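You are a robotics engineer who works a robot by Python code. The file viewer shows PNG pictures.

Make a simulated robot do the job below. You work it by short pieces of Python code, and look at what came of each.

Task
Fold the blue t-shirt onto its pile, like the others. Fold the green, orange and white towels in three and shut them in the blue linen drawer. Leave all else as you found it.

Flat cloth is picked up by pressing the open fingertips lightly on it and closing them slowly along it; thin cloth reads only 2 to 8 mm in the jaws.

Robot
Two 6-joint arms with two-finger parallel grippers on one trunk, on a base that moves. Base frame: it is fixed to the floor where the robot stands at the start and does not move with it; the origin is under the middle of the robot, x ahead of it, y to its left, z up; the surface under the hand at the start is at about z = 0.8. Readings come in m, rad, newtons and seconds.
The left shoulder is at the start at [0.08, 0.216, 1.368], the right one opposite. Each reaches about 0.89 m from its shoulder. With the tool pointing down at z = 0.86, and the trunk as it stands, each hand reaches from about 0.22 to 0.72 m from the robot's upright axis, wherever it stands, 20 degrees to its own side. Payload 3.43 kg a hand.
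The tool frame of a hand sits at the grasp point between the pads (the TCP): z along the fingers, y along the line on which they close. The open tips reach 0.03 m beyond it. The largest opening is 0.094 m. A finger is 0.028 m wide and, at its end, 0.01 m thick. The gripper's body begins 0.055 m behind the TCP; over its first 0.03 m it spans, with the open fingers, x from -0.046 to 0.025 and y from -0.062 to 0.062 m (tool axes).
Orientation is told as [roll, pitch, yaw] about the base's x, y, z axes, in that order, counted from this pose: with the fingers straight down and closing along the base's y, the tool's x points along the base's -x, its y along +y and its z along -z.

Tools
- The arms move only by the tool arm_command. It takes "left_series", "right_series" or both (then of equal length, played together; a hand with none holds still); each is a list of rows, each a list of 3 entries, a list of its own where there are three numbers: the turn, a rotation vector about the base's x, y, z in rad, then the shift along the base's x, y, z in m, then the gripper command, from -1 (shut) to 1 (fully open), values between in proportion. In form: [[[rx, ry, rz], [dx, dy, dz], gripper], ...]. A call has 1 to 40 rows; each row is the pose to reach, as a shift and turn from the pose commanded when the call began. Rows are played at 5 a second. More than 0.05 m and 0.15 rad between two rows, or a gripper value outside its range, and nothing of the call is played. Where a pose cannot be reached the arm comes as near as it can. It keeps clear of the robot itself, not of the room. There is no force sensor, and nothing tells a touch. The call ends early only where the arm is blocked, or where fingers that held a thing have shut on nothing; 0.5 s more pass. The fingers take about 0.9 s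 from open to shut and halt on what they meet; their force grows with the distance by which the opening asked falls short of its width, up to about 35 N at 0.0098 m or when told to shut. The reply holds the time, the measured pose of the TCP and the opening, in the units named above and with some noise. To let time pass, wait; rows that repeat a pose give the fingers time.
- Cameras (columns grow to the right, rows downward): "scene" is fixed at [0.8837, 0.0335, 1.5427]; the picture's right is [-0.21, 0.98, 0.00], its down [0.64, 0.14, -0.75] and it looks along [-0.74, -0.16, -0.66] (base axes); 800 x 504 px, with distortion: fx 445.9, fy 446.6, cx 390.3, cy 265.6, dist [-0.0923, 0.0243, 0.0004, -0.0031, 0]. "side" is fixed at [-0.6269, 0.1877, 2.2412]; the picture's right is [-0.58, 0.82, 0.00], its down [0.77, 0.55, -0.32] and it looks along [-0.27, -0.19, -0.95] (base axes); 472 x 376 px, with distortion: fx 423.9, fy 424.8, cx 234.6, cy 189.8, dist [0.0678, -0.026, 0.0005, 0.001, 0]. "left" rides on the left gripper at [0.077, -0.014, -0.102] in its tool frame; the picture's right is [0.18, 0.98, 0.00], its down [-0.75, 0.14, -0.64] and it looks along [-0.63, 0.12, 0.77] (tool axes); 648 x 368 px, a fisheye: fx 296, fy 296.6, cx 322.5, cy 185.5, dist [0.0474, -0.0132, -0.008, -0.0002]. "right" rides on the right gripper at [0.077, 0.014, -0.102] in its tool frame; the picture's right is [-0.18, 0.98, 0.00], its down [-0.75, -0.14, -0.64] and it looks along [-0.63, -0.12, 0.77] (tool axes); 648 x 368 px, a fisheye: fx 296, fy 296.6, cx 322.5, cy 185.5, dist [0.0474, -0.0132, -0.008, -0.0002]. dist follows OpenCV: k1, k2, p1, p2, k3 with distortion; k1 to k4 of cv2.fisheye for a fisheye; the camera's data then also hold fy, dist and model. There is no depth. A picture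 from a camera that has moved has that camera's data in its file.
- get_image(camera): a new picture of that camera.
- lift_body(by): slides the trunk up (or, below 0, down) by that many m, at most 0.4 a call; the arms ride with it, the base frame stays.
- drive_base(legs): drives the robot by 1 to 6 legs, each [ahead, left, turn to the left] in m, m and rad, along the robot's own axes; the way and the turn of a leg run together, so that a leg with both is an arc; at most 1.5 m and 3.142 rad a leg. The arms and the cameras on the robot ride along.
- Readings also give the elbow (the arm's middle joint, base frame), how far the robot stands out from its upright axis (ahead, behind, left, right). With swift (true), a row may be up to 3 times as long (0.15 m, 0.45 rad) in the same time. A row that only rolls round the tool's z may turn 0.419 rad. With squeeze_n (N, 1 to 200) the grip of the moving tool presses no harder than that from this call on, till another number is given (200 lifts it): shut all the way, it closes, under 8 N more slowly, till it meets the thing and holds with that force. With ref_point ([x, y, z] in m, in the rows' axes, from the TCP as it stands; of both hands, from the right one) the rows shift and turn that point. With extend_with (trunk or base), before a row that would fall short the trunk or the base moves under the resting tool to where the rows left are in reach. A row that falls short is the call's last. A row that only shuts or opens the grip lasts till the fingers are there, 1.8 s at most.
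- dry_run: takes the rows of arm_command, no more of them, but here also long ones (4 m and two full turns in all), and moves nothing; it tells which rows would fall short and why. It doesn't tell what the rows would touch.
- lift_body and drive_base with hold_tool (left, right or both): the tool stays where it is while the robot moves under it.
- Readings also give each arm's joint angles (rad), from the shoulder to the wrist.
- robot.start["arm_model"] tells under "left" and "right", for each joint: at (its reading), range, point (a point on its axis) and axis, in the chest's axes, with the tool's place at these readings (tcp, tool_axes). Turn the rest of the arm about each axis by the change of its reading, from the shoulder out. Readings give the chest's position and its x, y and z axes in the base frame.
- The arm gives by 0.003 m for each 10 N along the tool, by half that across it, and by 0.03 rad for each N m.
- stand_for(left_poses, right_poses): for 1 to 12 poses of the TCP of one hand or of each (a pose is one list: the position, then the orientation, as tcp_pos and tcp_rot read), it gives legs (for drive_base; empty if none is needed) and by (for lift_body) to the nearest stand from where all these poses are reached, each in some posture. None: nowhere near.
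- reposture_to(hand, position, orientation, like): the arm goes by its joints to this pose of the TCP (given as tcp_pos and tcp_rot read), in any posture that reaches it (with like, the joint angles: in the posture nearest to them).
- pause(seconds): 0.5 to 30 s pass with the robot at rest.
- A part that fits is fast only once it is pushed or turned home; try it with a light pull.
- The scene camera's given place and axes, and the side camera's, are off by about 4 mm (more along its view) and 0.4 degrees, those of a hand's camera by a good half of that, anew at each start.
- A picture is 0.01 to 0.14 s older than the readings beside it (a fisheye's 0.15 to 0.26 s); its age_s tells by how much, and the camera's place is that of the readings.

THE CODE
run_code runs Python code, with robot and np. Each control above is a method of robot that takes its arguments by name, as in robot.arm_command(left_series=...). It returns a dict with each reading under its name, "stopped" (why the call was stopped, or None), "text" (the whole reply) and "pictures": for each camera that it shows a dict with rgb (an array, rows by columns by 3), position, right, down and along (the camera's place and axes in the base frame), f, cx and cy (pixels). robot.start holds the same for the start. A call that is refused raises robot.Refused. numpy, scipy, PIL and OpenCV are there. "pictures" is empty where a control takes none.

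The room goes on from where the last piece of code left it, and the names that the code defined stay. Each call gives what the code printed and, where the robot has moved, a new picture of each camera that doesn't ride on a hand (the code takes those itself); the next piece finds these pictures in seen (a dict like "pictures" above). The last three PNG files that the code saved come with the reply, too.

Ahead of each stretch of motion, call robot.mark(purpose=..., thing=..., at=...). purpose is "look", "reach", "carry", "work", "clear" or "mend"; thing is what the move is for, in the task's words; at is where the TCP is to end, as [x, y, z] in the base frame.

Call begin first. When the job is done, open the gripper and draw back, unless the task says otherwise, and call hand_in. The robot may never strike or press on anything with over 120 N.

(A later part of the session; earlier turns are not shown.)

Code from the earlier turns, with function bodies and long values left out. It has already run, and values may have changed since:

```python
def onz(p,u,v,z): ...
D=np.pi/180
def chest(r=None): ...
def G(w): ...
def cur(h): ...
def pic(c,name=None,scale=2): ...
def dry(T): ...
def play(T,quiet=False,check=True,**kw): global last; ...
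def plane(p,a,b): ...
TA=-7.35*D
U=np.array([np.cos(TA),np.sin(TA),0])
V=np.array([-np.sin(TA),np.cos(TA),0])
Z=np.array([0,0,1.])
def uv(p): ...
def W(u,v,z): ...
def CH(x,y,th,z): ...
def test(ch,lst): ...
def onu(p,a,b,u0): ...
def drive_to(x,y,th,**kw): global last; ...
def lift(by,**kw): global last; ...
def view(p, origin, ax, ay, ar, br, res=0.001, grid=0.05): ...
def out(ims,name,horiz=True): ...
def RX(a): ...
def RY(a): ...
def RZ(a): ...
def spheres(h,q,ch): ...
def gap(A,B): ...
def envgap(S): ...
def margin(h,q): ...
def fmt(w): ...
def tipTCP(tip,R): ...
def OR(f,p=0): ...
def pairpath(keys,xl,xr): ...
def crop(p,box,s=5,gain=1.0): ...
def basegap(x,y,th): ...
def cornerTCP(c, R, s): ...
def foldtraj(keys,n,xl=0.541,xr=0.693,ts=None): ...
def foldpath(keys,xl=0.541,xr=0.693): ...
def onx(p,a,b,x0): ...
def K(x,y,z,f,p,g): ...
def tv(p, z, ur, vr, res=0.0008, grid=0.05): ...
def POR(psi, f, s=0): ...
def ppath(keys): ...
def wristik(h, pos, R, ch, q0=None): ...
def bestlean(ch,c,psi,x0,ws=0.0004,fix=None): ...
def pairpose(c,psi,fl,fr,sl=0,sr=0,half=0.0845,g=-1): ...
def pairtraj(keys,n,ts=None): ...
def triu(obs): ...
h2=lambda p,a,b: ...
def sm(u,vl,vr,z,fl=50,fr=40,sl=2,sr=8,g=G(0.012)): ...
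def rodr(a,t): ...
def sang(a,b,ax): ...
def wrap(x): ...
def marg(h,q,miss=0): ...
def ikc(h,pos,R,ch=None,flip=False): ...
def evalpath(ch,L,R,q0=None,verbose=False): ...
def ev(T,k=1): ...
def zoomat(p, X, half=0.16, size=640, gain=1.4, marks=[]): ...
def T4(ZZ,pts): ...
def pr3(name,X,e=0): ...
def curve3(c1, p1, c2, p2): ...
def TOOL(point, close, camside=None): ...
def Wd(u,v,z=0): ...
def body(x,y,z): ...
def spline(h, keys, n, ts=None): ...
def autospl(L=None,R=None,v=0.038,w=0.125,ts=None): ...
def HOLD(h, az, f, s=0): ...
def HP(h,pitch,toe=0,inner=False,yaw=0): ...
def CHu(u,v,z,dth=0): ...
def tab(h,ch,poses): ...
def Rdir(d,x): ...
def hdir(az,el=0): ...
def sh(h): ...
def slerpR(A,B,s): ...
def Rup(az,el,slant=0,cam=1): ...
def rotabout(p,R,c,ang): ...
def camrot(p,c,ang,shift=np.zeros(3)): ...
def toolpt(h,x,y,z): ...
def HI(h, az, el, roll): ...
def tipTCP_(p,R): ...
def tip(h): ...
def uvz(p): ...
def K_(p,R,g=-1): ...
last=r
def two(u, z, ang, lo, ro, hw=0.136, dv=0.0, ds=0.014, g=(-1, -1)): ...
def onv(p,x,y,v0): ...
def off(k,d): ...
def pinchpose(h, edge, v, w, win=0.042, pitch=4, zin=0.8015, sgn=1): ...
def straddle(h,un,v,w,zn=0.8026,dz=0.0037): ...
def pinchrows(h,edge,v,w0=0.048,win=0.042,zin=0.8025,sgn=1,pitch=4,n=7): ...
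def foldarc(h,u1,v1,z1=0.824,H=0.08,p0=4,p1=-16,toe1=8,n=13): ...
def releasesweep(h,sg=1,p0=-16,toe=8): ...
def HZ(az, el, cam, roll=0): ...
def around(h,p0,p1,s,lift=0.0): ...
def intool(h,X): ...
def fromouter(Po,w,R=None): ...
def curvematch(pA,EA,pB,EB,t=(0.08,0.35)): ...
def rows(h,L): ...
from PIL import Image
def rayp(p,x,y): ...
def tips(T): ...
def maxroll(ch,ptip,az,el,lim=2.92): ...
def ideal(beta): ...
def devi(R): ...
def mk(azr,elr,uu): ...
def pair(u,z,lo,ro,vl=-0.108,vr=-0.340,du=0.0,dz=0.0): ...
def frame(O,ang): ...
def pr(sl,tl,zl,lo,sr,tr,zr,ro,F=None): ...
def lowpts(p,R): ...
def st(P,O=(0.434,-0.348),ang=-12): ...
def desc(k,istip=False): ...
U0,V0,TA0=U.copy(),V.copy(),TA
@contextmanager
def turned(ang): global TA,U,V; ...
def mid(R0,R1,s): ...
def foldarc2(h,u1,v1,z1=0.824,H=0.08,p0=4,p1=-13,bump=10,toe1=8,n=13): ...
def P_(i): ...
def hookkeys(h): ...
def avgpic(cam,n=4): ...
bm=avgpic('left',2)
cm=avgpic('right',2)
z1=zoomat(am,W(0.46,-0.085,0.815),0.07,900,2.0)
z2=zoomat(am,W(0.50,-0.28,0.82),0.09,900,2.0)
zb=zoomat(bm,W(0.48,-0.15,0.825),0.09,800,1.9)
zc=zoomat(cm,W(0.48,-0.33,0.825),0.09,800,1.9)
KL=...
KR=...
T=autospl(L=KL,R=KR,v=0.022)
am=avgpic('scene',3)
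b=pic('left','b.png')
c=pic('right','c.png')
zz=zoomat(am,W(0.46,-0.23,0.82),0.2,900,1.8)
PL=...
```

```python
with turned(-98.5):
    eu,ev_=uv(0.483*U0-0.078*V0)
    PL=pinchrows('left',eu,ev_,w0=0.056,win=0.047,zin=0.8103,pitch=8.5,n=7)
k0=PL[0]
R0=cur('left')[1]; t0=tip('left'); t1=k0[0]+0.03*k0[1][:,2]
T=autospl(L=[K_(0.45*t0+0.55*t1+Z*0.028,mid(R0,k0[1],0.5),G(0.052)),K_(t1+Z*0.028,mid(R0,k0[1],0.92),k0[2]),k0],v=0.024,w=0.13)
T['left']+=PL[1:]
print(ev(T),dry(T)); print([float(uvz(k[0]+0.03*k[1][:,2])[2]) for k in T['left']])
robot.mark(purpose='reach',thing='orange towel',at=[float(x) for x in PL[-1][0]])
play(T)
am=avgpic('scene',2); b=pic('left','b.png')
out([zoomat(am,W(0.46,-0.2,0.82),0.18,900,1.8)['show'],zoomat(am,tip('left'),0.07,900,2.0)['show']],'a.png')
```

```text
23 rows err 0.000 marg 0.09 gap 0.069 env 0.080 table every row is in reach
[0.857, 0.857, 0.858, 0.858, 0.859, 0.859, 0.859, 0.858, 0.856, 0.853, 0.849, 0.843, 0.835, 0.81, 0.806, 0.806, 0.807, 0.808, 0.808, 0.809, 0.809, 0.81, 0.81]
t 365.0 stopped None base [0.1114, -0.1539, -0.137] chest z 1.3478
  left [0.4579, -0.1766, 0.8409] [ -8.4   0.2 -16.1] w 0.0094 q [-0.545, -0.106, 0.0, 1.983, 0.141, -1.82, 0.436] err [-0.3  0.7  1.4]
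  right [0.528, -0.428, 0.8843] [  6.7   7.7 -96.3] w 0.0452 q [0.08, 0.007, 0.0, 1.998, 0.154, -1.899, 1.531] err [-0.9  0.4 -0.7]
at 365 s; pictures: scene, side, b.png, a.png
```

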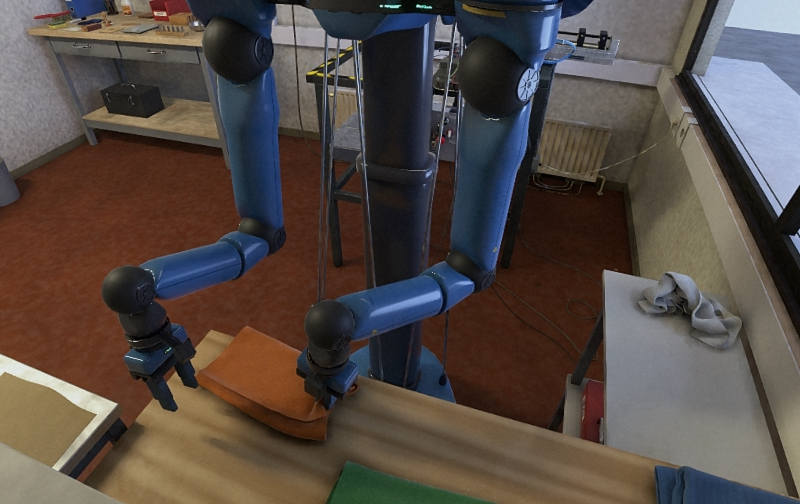

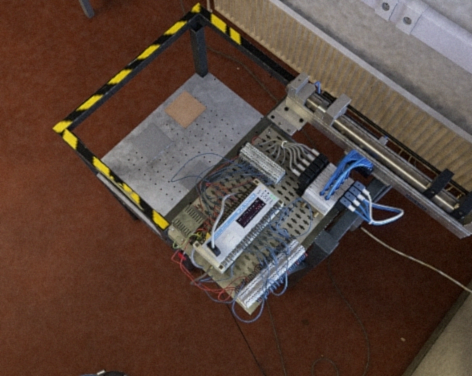

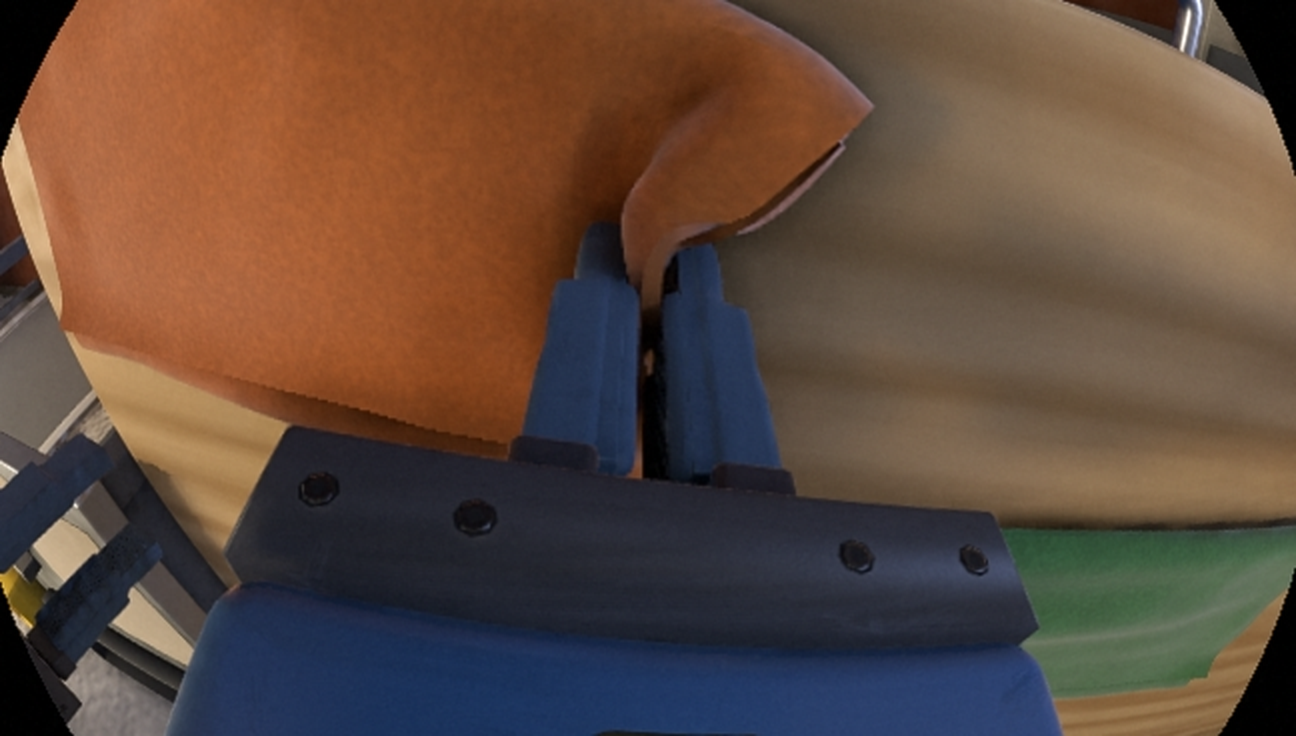

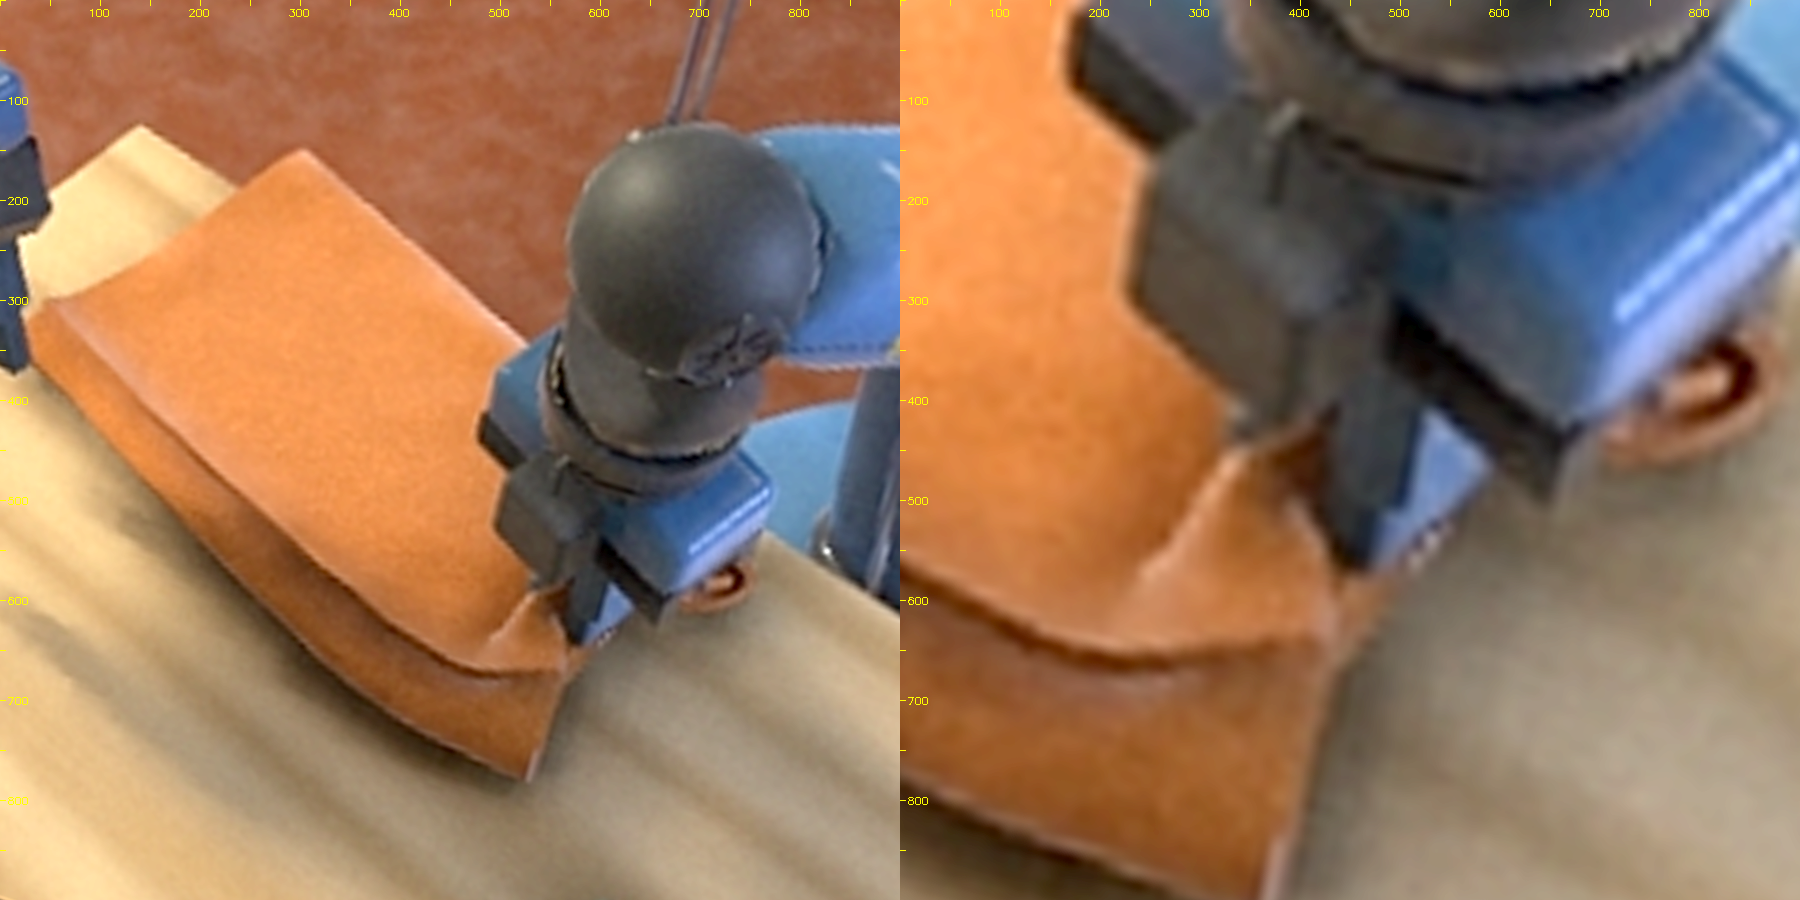

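```python
def Rdrag(ang,pt,toe):
    with turned(ang): return HP('left',pt,toe,True)
t0=tip('left'); print(uvz(t0))
KL=[K_(W(0.466,-0.112,0.822),Rdrag(-96,9,-2)),K_(W(0.450,-0.07,0.826),Rdrag(-93,9,-4)),K_(W(0.444,-0.02,0.826),Rdrag(-91,8,-5))]
T=autospl(L=KL,v=0.02)
print(ev(T),dry(T))
robot.mark(purpose='carry',thing='orange towel',at=[float(x) for x in W(0.442,0.23,0.85)])
play(T)
am=avgpic('scene',2); b=pic('left','b.png')
out([zoomat(am,W(0.46,-0.1,0.82),0.19,900,1.8)['show'],zoomat(am,tip('left'),0.08,900,2.0)['show']],'a.png')
```

```text
[ 0.476 -0.122  0.81 ]
6 rows err 0.000 marg 0.11 gap 0.160 env 0.095 table every row is in reach
t 367.2 stopped None base [0.1114, -0.1539, -0.137] chest z 1.3478
  left [0.4365, -0.0711, 0.8546] [-8.  -4.9 -7.9] w 0.0094 q [-0.284, -0.37, 0.0, 2.248, 0.112, -1.754, 0.302] err [ 0.7  1.  -1. ]
  right [0.5285, -0.4281, 0.8841] [  6.7   7.7 -96.3] w 0.0452 q [0.08, 0.007, 0.0, 1.998, 0.154, -1.899, 1.531] err [-0.4  0.3 -0.9]
at 367 s; pictures: scene, side, b.png, a.png
```

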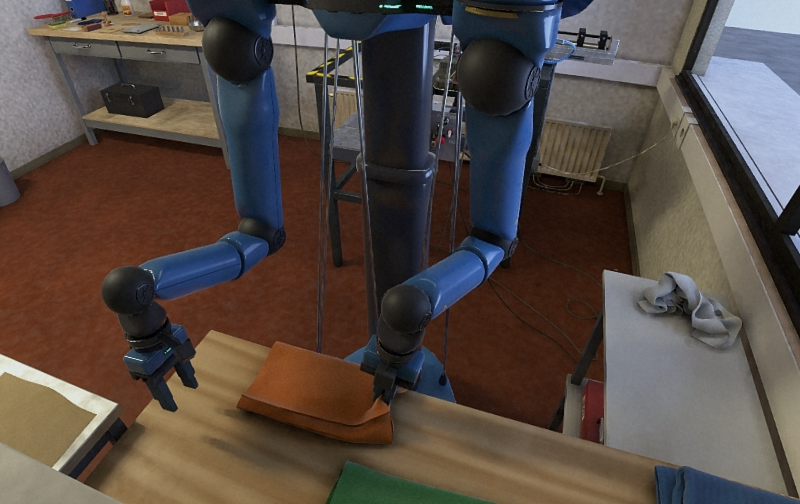

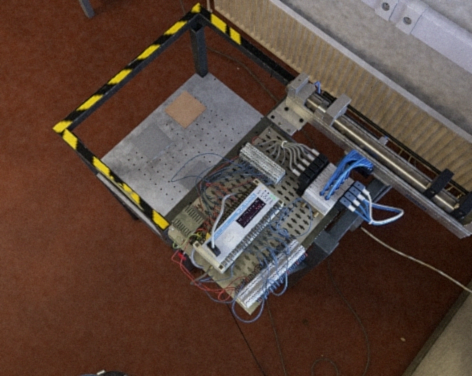

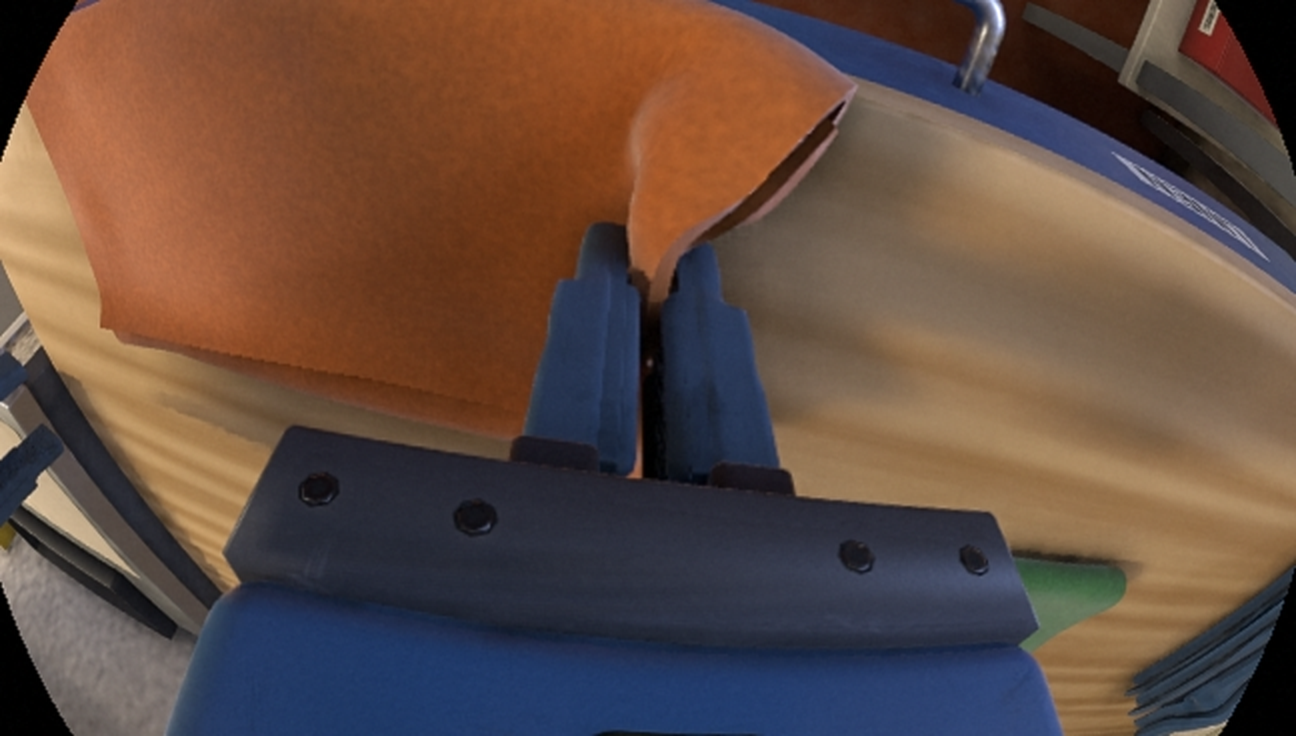

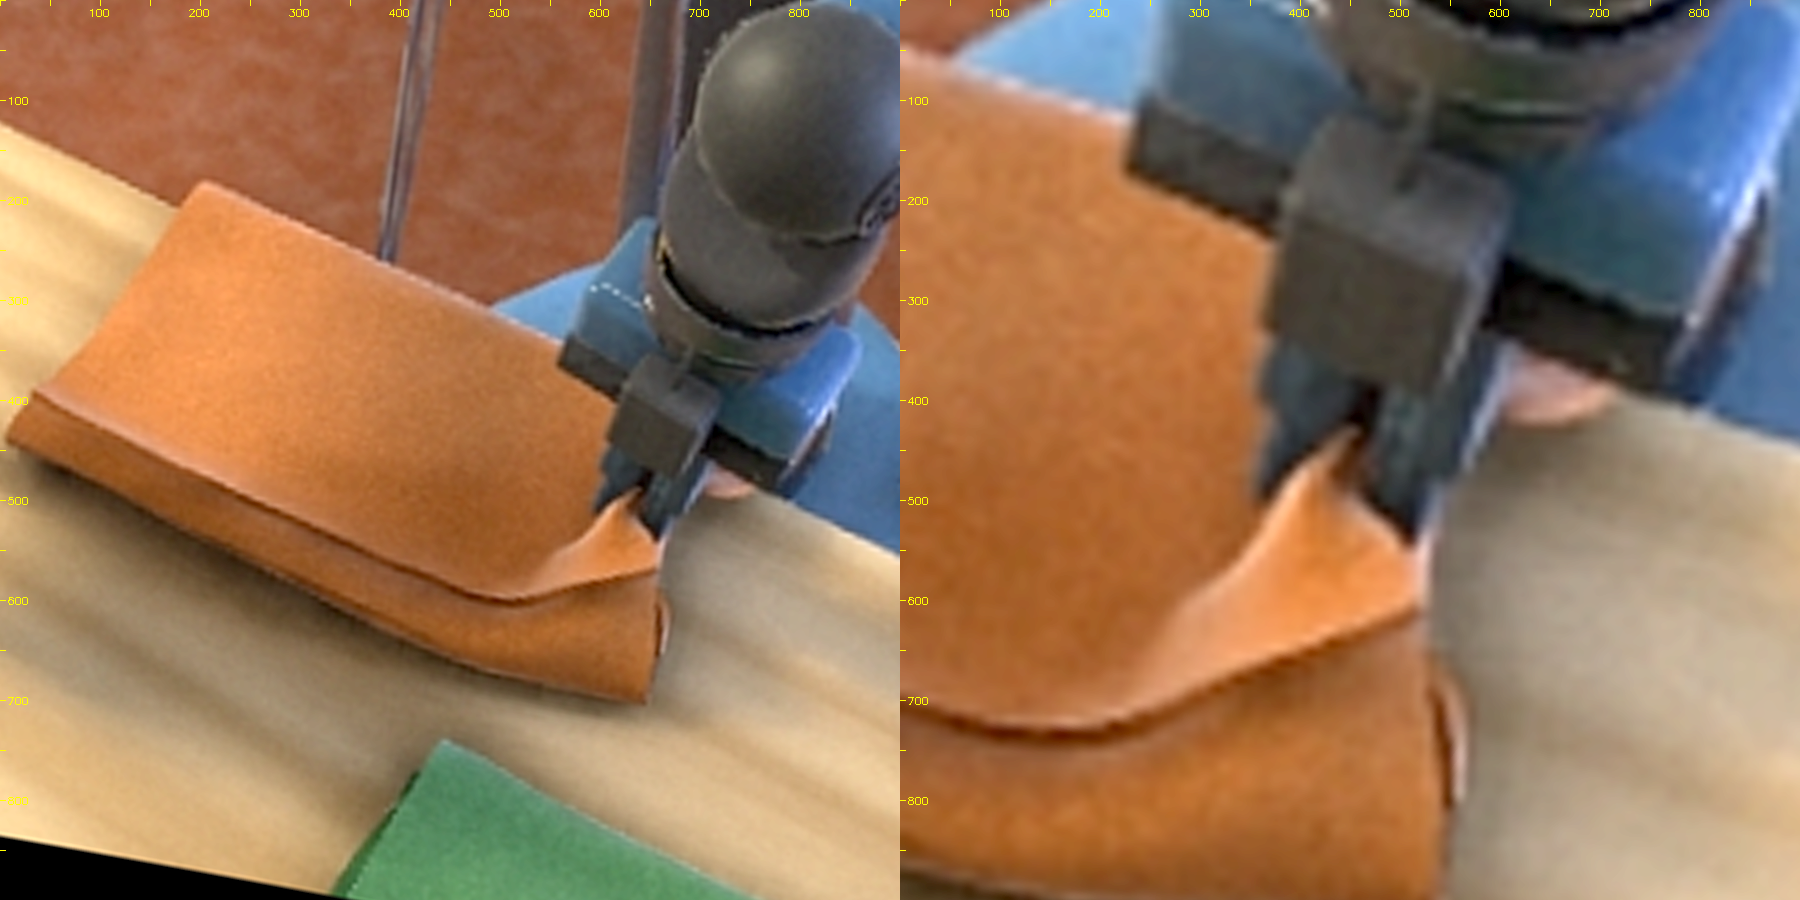

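```python
zz=zoomat(am,W(0.46,-0.1,0.82),0.19,900,1.8)
print(uvz(onz(zz,203,182,0.815)),uvz(onz(zz,5,440,0.808)),uvz(onz(zz,643,702,0.808)))
Re=Rdrag(-90,4,-7)
KL=[K_(W(0.442,0.06,0.826),Rdrag(-90,7,-6)),K_(W(0.441,0.15,0.825),Rdrag(-90,5,-7)),K_(W(0.441,0.215,0.822),Re),K_(W(0.441,0.232,0.817),Re)]
T=autospl(L=KL,v=0.024)
te=W(0.441,0.232,0.817)
T['left']+=[K_(te+V*0.004,Re,G(0.03)),K_(te+V*0.014+Z*0.002,Re,G(0.05)),K_(te+V*0.021+Z*0.006,Re,G(0.055)),K_(te+V*0.024+Z*0.02+U*0.002,Rdrag(-90,1,-10),G(0.055)),K_(te+V*0.028+Z*0.045+U*0.006,Rdrag(-90,-4,-14),G(0.055))]
d_=dry(T); print(ev(T),d_)
if d_.startswith('every'):
    play(T)
    am=avgpic('scene',2); b=pic('left','b.png')
    out([zoomat(am,W(0.46,0.13,0.82),0.19,1000,1.8)['show']],'a.png')
```

```text
[ 0.388 -0.277  0.815] [ 0.547 -0.271  0.808] [0.517 0.024 0.808]
16 rows err 0.000 marg 0.11 gap 0.266 env 0.094 table left hand would fall short: row 8, 9, 10, 11, 12, 13, 14, 15, 16 (row 8: the arm would meet the robot's body; short by 0.02 m and 0.0 rad; the last pose is in reach with the trunk moved by -0.05 m; with extend_with the robot looks for a place from which the rows are in reach)
at 367 s; pictures: scene, side
```

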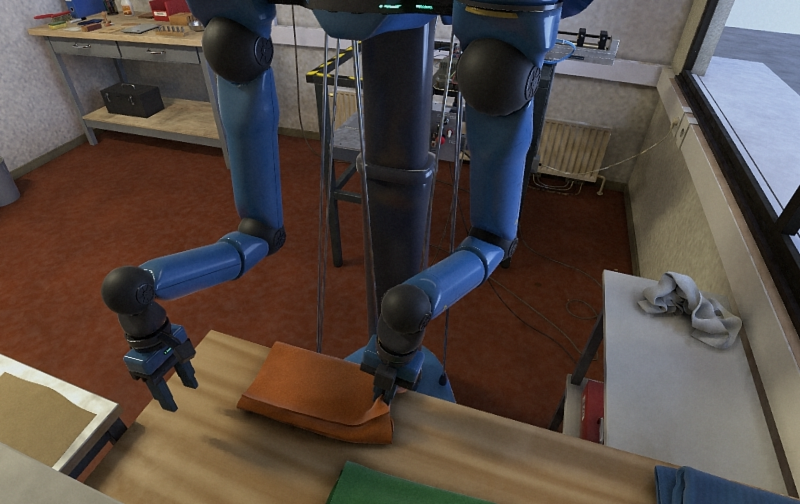

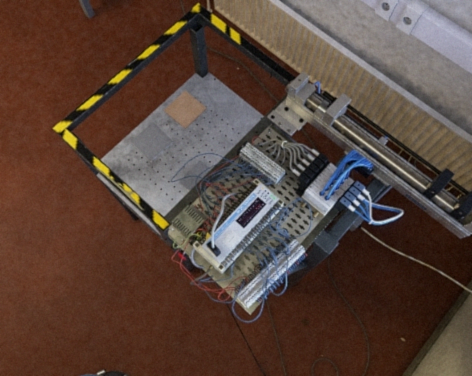

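```python
ch_=CHu(-0.19,-0.24,1.348)
def tp(t,R): return t-0.03*R[:,2]
Re=Rdrag(-90,4,-12)
Rw=HZ(82,-38,1,0)
tab('left',ch_,[('now',cur('left')[0],cur('left')[1]),('end',tp(W(0.441,0.232,0.817),Re),Re),('white',tp(W(-0.097,0.515,0.727),Rw),Rw),('prewhite',tp(W(-0.11,0.43,0.80),Rw),Rw)])
B_=W(-0.19,-0.24,0); print(basegap(B_[0],B_[1],TA))
robot.mark(purpose='carry',thing='orange towel',at=[float(x) for x in cur('left')[0]])
drive_to(B_[0],B_[1],TA,hold_tool='left')
print(uvz(last['left_tcp_pos'] if 'left_tcp_pos' in last else cur('left')[0]), [k for k in last.keys()])
```

```text
now      [ 0.07  0.53  0.    1.16  0.15 -1.62 -0.07] miss 0.000 marg 0.39 env 0.100 table | flip [-3.    1.62  3.07] -0.13
  end      [ 0.5   0.67  0.    0.89  0.16 -1.41 -0.5 ] miss 0.000 marg 0.54 env 0.092 table | flip [-2.98  1.41  2.64] -0.12
  white    [ 1.61  0.06  0.    1.25  0.33 -0.43  1.16] miss 0.000 marg 0.26 env -0.020 cart | flip [-2.81  0.43 -1.98] 0.05
  prewhite [ 1.66 -0.23  0.    1.78  0.29 -0.68  1.2 ] miss 0.000 marg 0.20 env 0.079 cart | flip [-2.85  0.68 -1.95] 0.01
{'leg': 0.352, 'cart': 0.354, 'cable': 0.44}
t 374.4 stopped None base [-0.2148, -0.2189, -0.129] chest z 1.3477
  left [0.4364, -0.0721, 0.8543] [-7.9 -4.9 -7.7] w 0.0094 q [0.072, 0.518, 0.0, 1.187, 0.145, -1.63, -0.07] err [ 0.6  0.  -1.3]
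  right [0.1995, -0.4852, 0.8838] [  6.6   7.7 -96. ] w 0.0452 q [0.08, 0.007, 0.0, 1.998, 0.154, -1.899, 1.531] err [0. 0. 0.]
[ 0.442 -0.016  0.854] ['stopped', 'text', 'time', 'left_tcp_pos', 'left_tcp_rot', 'left_grip_width', 'left_joint angles', 'left_elbow', 'right_tcp_pos', 'right_tcp_rot', 'right_grip_width', 'right_joint angles', 'right_elbow', 'trunk travel left (down, up)', 'robot x, y, heading', 'stands out', 'chest position', 'chest axes', 'pictures']
at 374 s; pictures: scene, side
```

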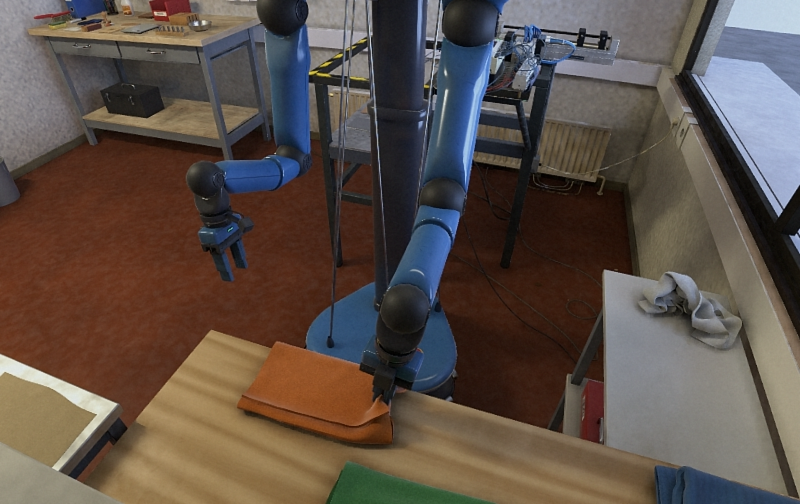

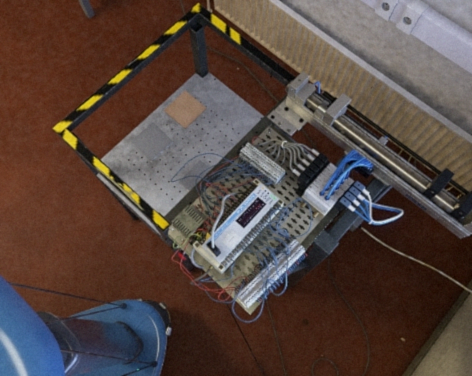

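```python
Re=Rdrag(-90,6,-8)
KL=[K_(W(0.441,0.06,0.826),Rdrag(-90,8,-6)),K_(W(0.440,0.15,0.825),Rdrag(-90,7,-8)),K_(W(0.440,0.215,0.822),Re),K_(W(0.440,0.232,0.818),Re)]
T=autospl(L=KL,v=0.024)
te=W(0.440,0.232,0.818)
T['left']+=[K_(te+V*0.004,Re,G(0.03)),K_(te+V*0.014+Z*0.002,Re,G(0.05)),K_(te+V*0.021+Z*0.006,Re,G(0.055)),K_(te+V*0.024+Z*0.02,Rdrag(-90,3,-10),G(0.055)),K_(te+V*0.028+Z*0.05-U*0.006,Rdrag(-90,-2,-12),G(0.055))]
d_=dry(T); print(ev(T),d_)
if d_.startswith('every'):
    robot.mark(purpose='carry',thing='orange towel',at=[float(x) for x in te+Z*0.03])
    play(T)
    am=avgpic('scene',2); b=pic('left','b.png')
    out([zoomat(am,W(0.46,0.13,0.82),0.19,1000,1.8)['show']],'a.png')
```

```text
16 rows err 0.000 marg -0.03 gap 0.321 env 0.093 table every row is in reach
t 378.1 stopped None base [-0.2148, -0.2189, -0.129] chest z 1.3478
  left [0.4578, 0.2023, 0.8969] [  2.3 -11.8  -7.9] w 0.0546 q [0.513, 0.635, 0.0, 1.112, 0.068, -1.548, -0.511] err [ 0.4  0.2 -0.4]
  right [0.1989, -0.4853, 0.8841] [  6.7   7.8 -96. ] w 0.0452 q [0.08, 0.007, 0.0, 1.998, 0.154, -1.899, 1.531] err [-0.6 -0.1  0.3]
at 378 s; pictures: scene, side, b.png, a.png
```

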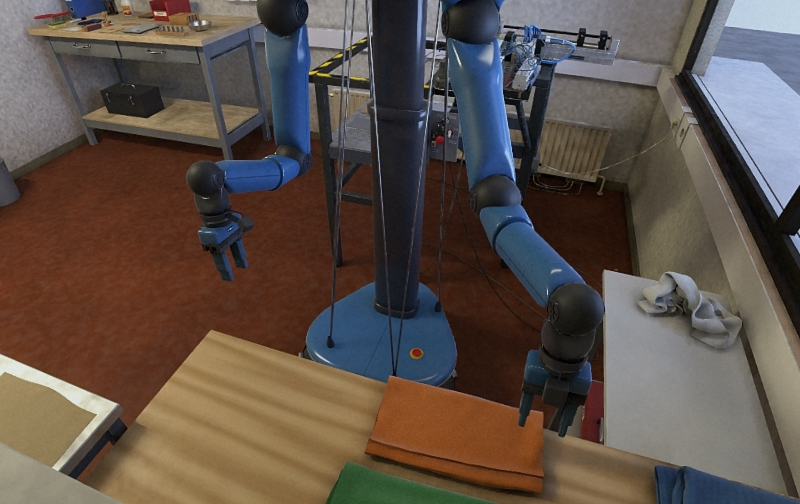

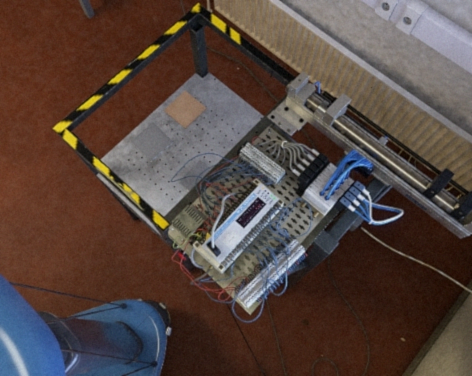

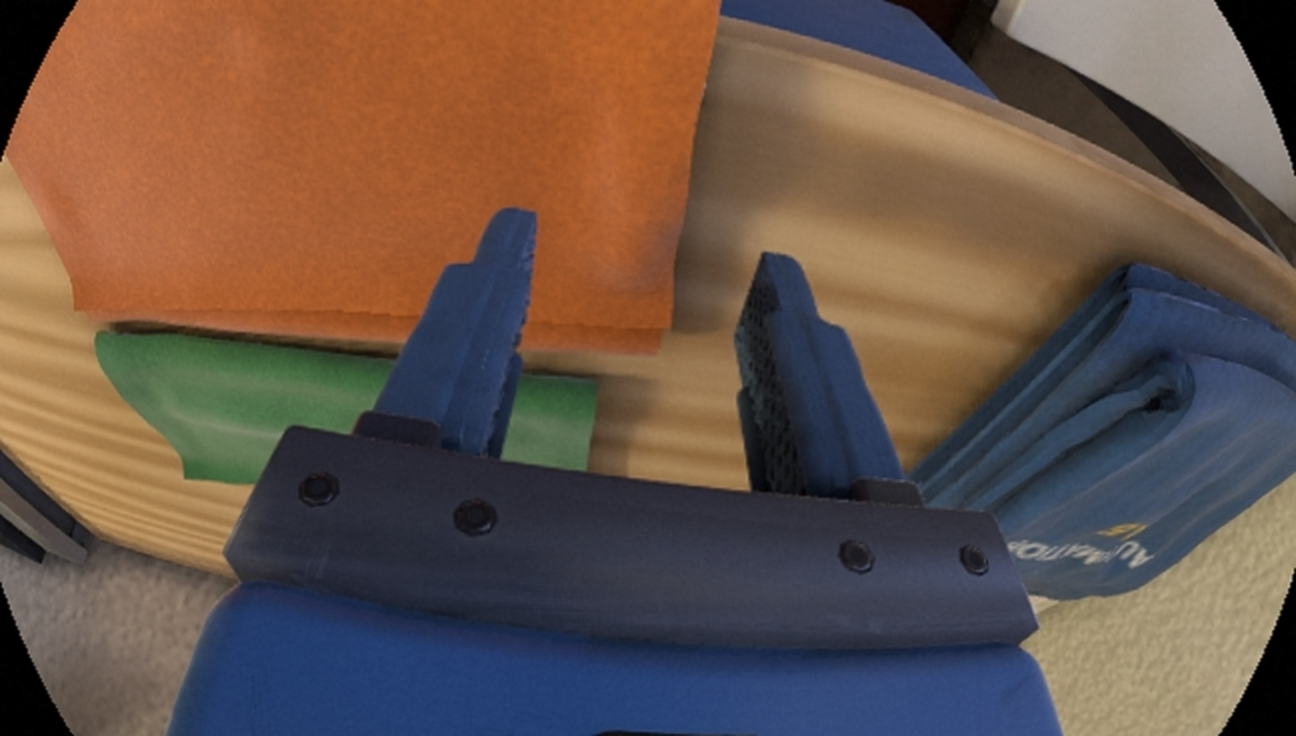

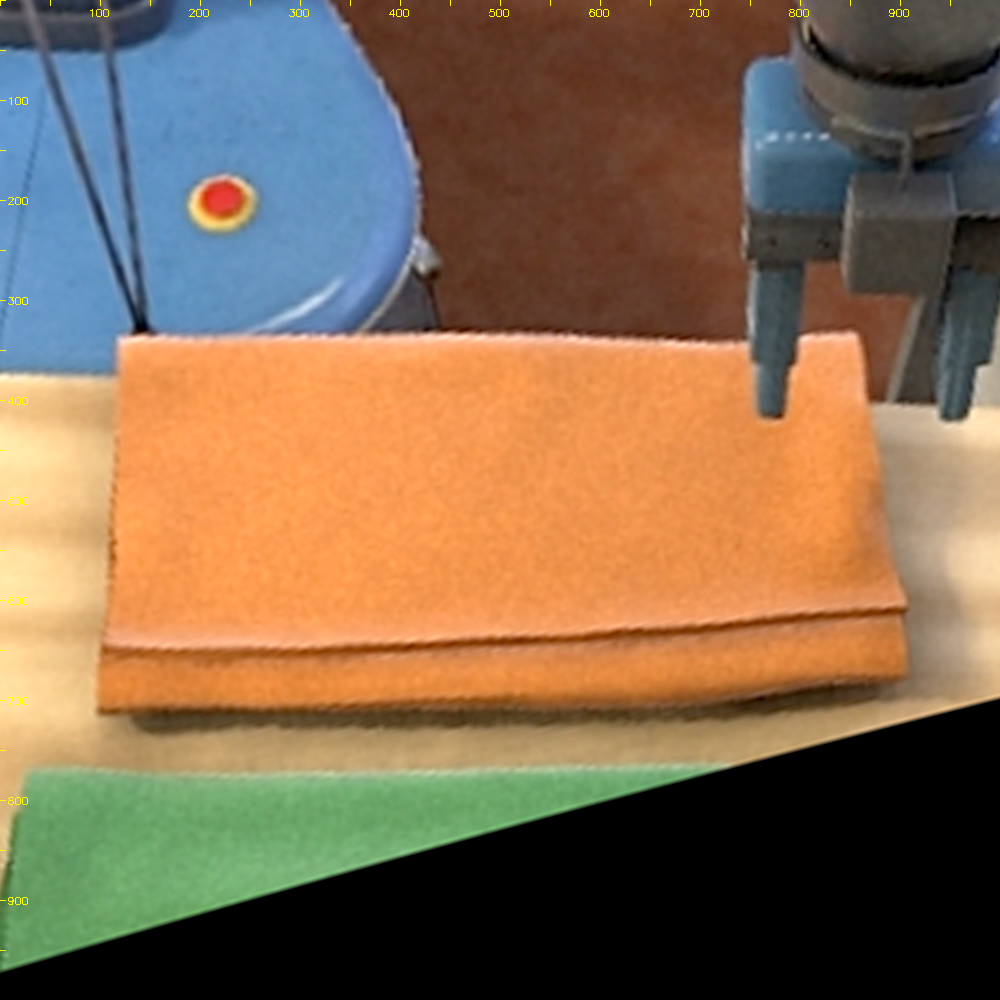

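```python
zz=zoomat(am,W(0.46,0.13,0.82),0.19,1000,1.8)
ORG=[uvz(onz(zz,*q)) for q in [(118,338,0.817),(860,334,0.817),(97,714,0.808),(908,678,0.808)]]; print(ORG)
R0=cur('left')[1]; Rw=HZ(81,-42,-1,0)
g26=G(0.026)
pre=W(-0.108,0.447,0.778)
KL=[K_(W(0.36,0.30,0.905),mid(R0,Rw,0.1),G(0.05)),K_(W(0.19,0.365,0.905),mid(R0,Rw,0.4),G(0.04)),K_(W(0.02,0.41,0.86),mid(R0,Rw,0.75),G(0.03)),K_(pre,Rw,g26)]
T=autospl(L=KL,v=0.037)
d_=dry(T); print(ev(T),d_)
print([np.round(ikc('left',k[0],k[1],chest())[0][:2],2).tolist() for k in T['left'][::3]])
```

```text
[array([ 0.39 , -0.025,  0.817]), array([0.377, 0.271, 0.817]), array([ 0.549, -0.014,  0.808]), array([0.523, 0.283, 0.808])]
17 rows err 0.000 marg -0.03 gap 0.307 env 0.056 cart every row is in reach
[[0.55, 0.58], [0.68, 0.41], [0.84, 0.23], [1.04, 0.04], [1.3, -0.12], [1.58, -0.16]]
at 378 s; pictures: scene, side
```

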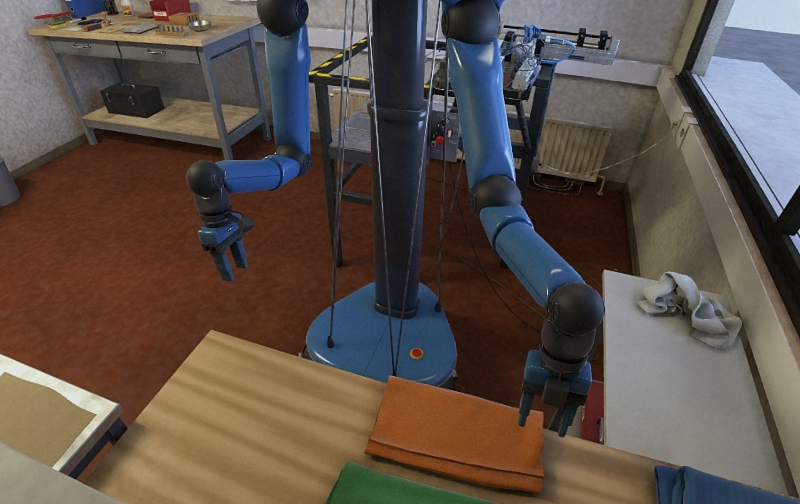

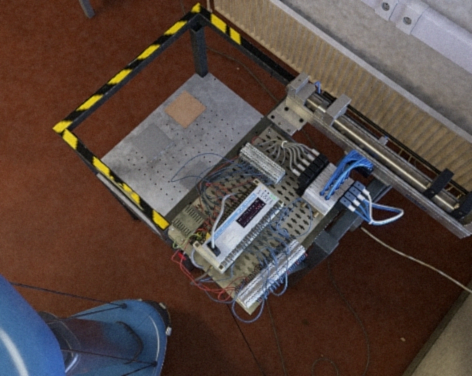

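```python
robot.mark(purpose='reach',thing='white towel',at=[float(x) for x in W(-0.10,0.497,0.75)])
play(T)
b=avgpic('left',2); bW1=b
Image.fromarray(b['rgb']).resize((1296,736),Image.BICUBIC).save('b.png')
Cw=W(-0.100,0.496,0.730)
zb=zoomat(b,Cw+Wd(0,0.02,0),0.06,900,1.1,marks=[Cw,W(-0.0733,0.5229,0.7208),W(-0.112,0.52,0.734)])
out([zb['show']],'a.png')
```

```text
t 382.3 stopped None base [-0.2147, -0.2189, -0.129] chest z 1.3478
  left [-0.0562, 0.4358, 0.7969] [ 48.1   0.1 -16.5] w 0.0257 q [1.672, -0.145, 0.0, 1.676, 0.29, -0.73, -1.967] err [ 0.   0.  -1.2]
  right [0.1992, -0.4849, 0.8841] [  6.7   7.7 -96. ] w 0.0452 q [0.08, 0.007, 0.0, 1.998, 0.154, -1.899, 1.531] err [-0.3  0.3  0.3]
at 382 s; pictures: scene, side, b.png, a.png
```

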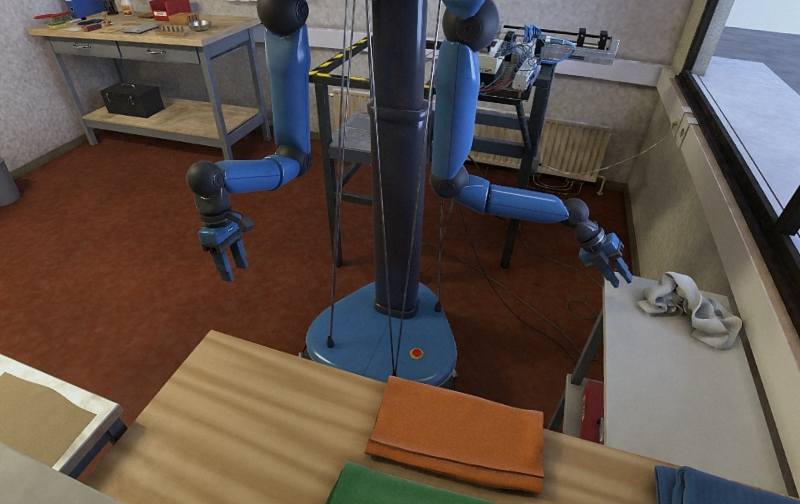

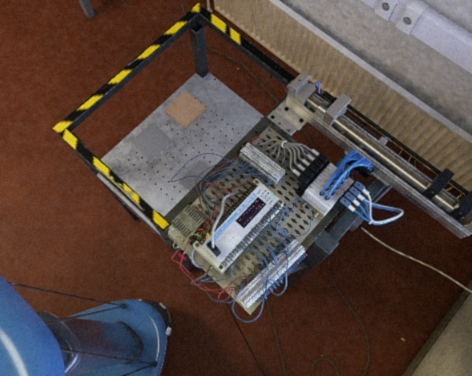

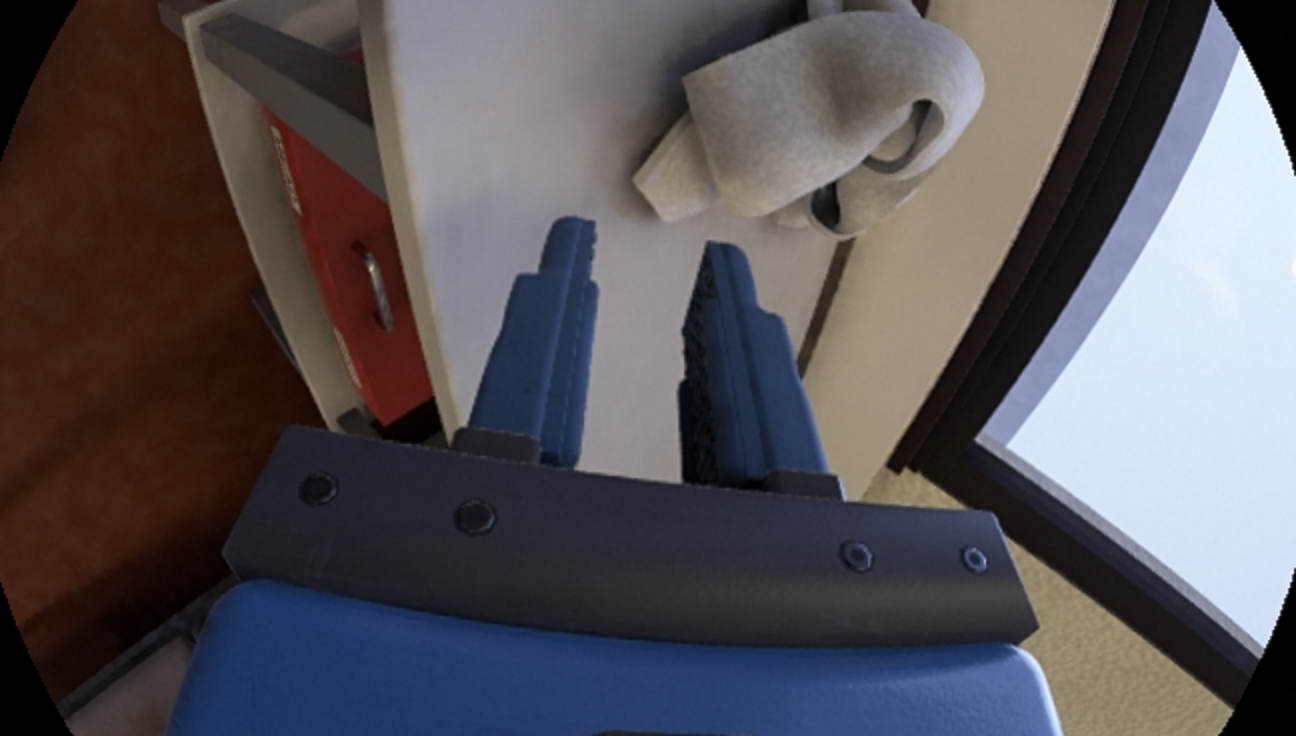

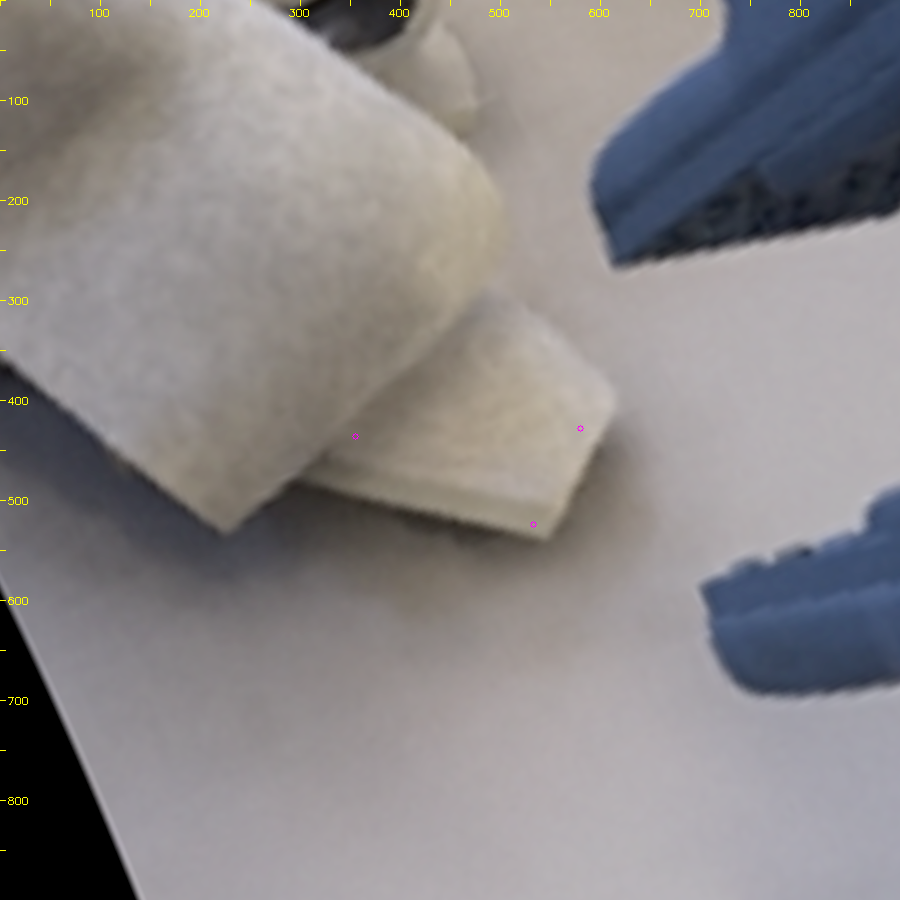

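```python
Xc=W(-0.06,0.52,0.73)
y9=zoomat(P_(159),Xc,0.07,800,1.1); y7=zoomat(P_(157),Xc,0.07,800,1.1)
print('corner top',triu([(y9,333,212),(y7,255,230),(zb,556,512)]))
print('corner bottom?',triu([(y9,335,218),(y7,257,234),(zb,548,540)]))
print('fold pt',triu([(y9,437,374),(y7,415,364),(zb,617,398)]))
print('E2',curvematch(zb,[(520,503),(450,490),(380,476),(320,464)],y9,[(333,212),(400,193),(462,182)],t=(0.15,0.32)))
print('roll pts',triu([(y9,443,80),(zb,330,440)]),triu([(y9,490,200),(zb,505,230)]))
for x,y in [(225,533),(500,270)]:
    print([uvz(onz(zb,x,y,z)) for z in (0.72,0.735,0.75)])
print('cart edge',uvz(onz(b,210,100,0.713)),uvz(onz(b,228,215,0.713)))
am=avgpic('scene',2)
out([zoomat(am,W(-0.1,0.5,0.745),0.08,900,1.15,marks=[tip('left')])['show']],'a.png')
```

```text
corner top (array([-0.0988,  0.4958,  0.7327]), array([ -5.3,   5.2,  -2.9,   0.7, -13. ,  -7.8]))
corner bottom? (array([-0.1004,  0.4956,  0.7294]), array([ -5.4,   5.8,  -4.4,   1.5, -15.6,  -9.5]))
fold pt (array([-0.0693,  0.5232,  0.7259]), array([ -7.4,   5.2,  -3.2,   2.6, -14.3,  -8.2]))
E2 [(array([-0.0366286 ,  0.50633649,  0.73271665]), np.float64(0.8440701302351544)), (array([-0.04139932,  0.51428929,  0.73249562]), np.float64(0.801159725718116)), (array([-0.04605201,  0.52277994,  0.73214709]), np.float64(0.6653816425040603)), (array([-0.05030579,  0.53003694,  0.73202135]), np.float64(7.82607949006967))]
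roll pts (array([-0.1243,  0.5094,  0.7459]), array([-14.5,  12.3, -25.1, -17.9])) (array([-0.0855,  0.5281,  0.7547]), array([ -8.1,   6.4, -10.8,  -7.4]))
[array([-0.128,  0.527,  0.72 ]), array([-0.136,  0.508,  0.735]), array([-0.144,  0.489,  0.75 ])]
[array([-0.055,  0.572,  0.72 ]), array([-0.071,  0.548,  0.735]), array([-0.087,  0.524,  0.75 ])]
cart edge [-0.113  0.421  0.713] [-0.01   0.416  0.713]
at 382 s; pictures: a.png
```

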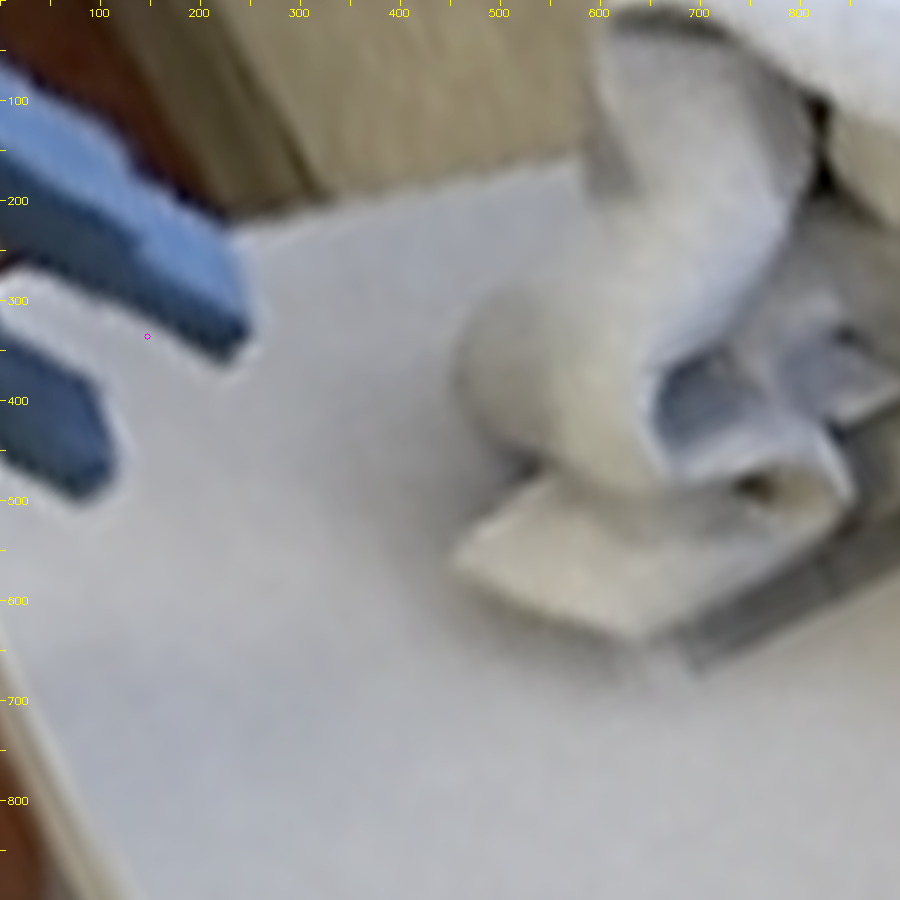

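```python
Cw=W(-0.100,0.495,0)
az=82; Rg=HZ(az,-32,-1,0); ad=Wd(np.cos(az*D),np.sin(az*D),0); ng=ad*np.sin(32*D)+Z*np.cos(32*D)
def lowpad(s,z,w,g=None): return K_(Cw+ad*s+Z*z+ng*w/2,Rg,G(w) if g is None else g)
KL=[lowpad(-0.034,0.738,0.023),lowpad(-0.013,0.7238,0.023),lowpad(0.009,0.7228,0.023),lowpad(0.022,0.7255,0.023)]
T=autospl(L=KL,v=0.013)
d_=dry(T); print(ev(T),d_)
print([float(np.round((k[0]+0.03*k[1][:,2]-k[1][:,1]*np.sign(k[1][2,1])*0.0215)[2],4)) for k in T['left']], lowpts(*T['left'][-2][:2])[0])
if d_.startswith('every'):
    play(T)
    b=avgpic('left',2); am=avgpic('scene',2)
    out([zoomat(b,tip('left'),0.04,800,1.1)['show'],zoomat(am,tip('left'),0.06,800,1.15)['show']],'a.png')
```

```text
8 rows err 0.000 marg -0.03 gap 0.313 env -0.022 cart every row is in reach
[0.7498, 0.7392, 0.7304, 0.7217, 0.7156, 0.7146, 0.7143, 0.717] [-0.067  0.4    0.725]
t 384.4 stopped None base [-0.2146, -0.2186, -0.129] chest z 1.3477
  left [-0.036, 0.5024, 0.754] [ 57.9   0.1 -15.5] w 0.0222 q [1.627, 0.047, 0.0, 1.236, 0.539, -0.328, -2.194] err [-0.8 -3.9  2.8]
  right [0.199, -0.4863, 0.8834] [  6.7   7.9 -96. ] w 0.0452 q [0.08, 0.007, 0.0, 1.998, 0.154, -1.899, 1.531] err [-0.5 -1.1 -0.4]
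at 384 s; pictures: scene, side, a.png
```

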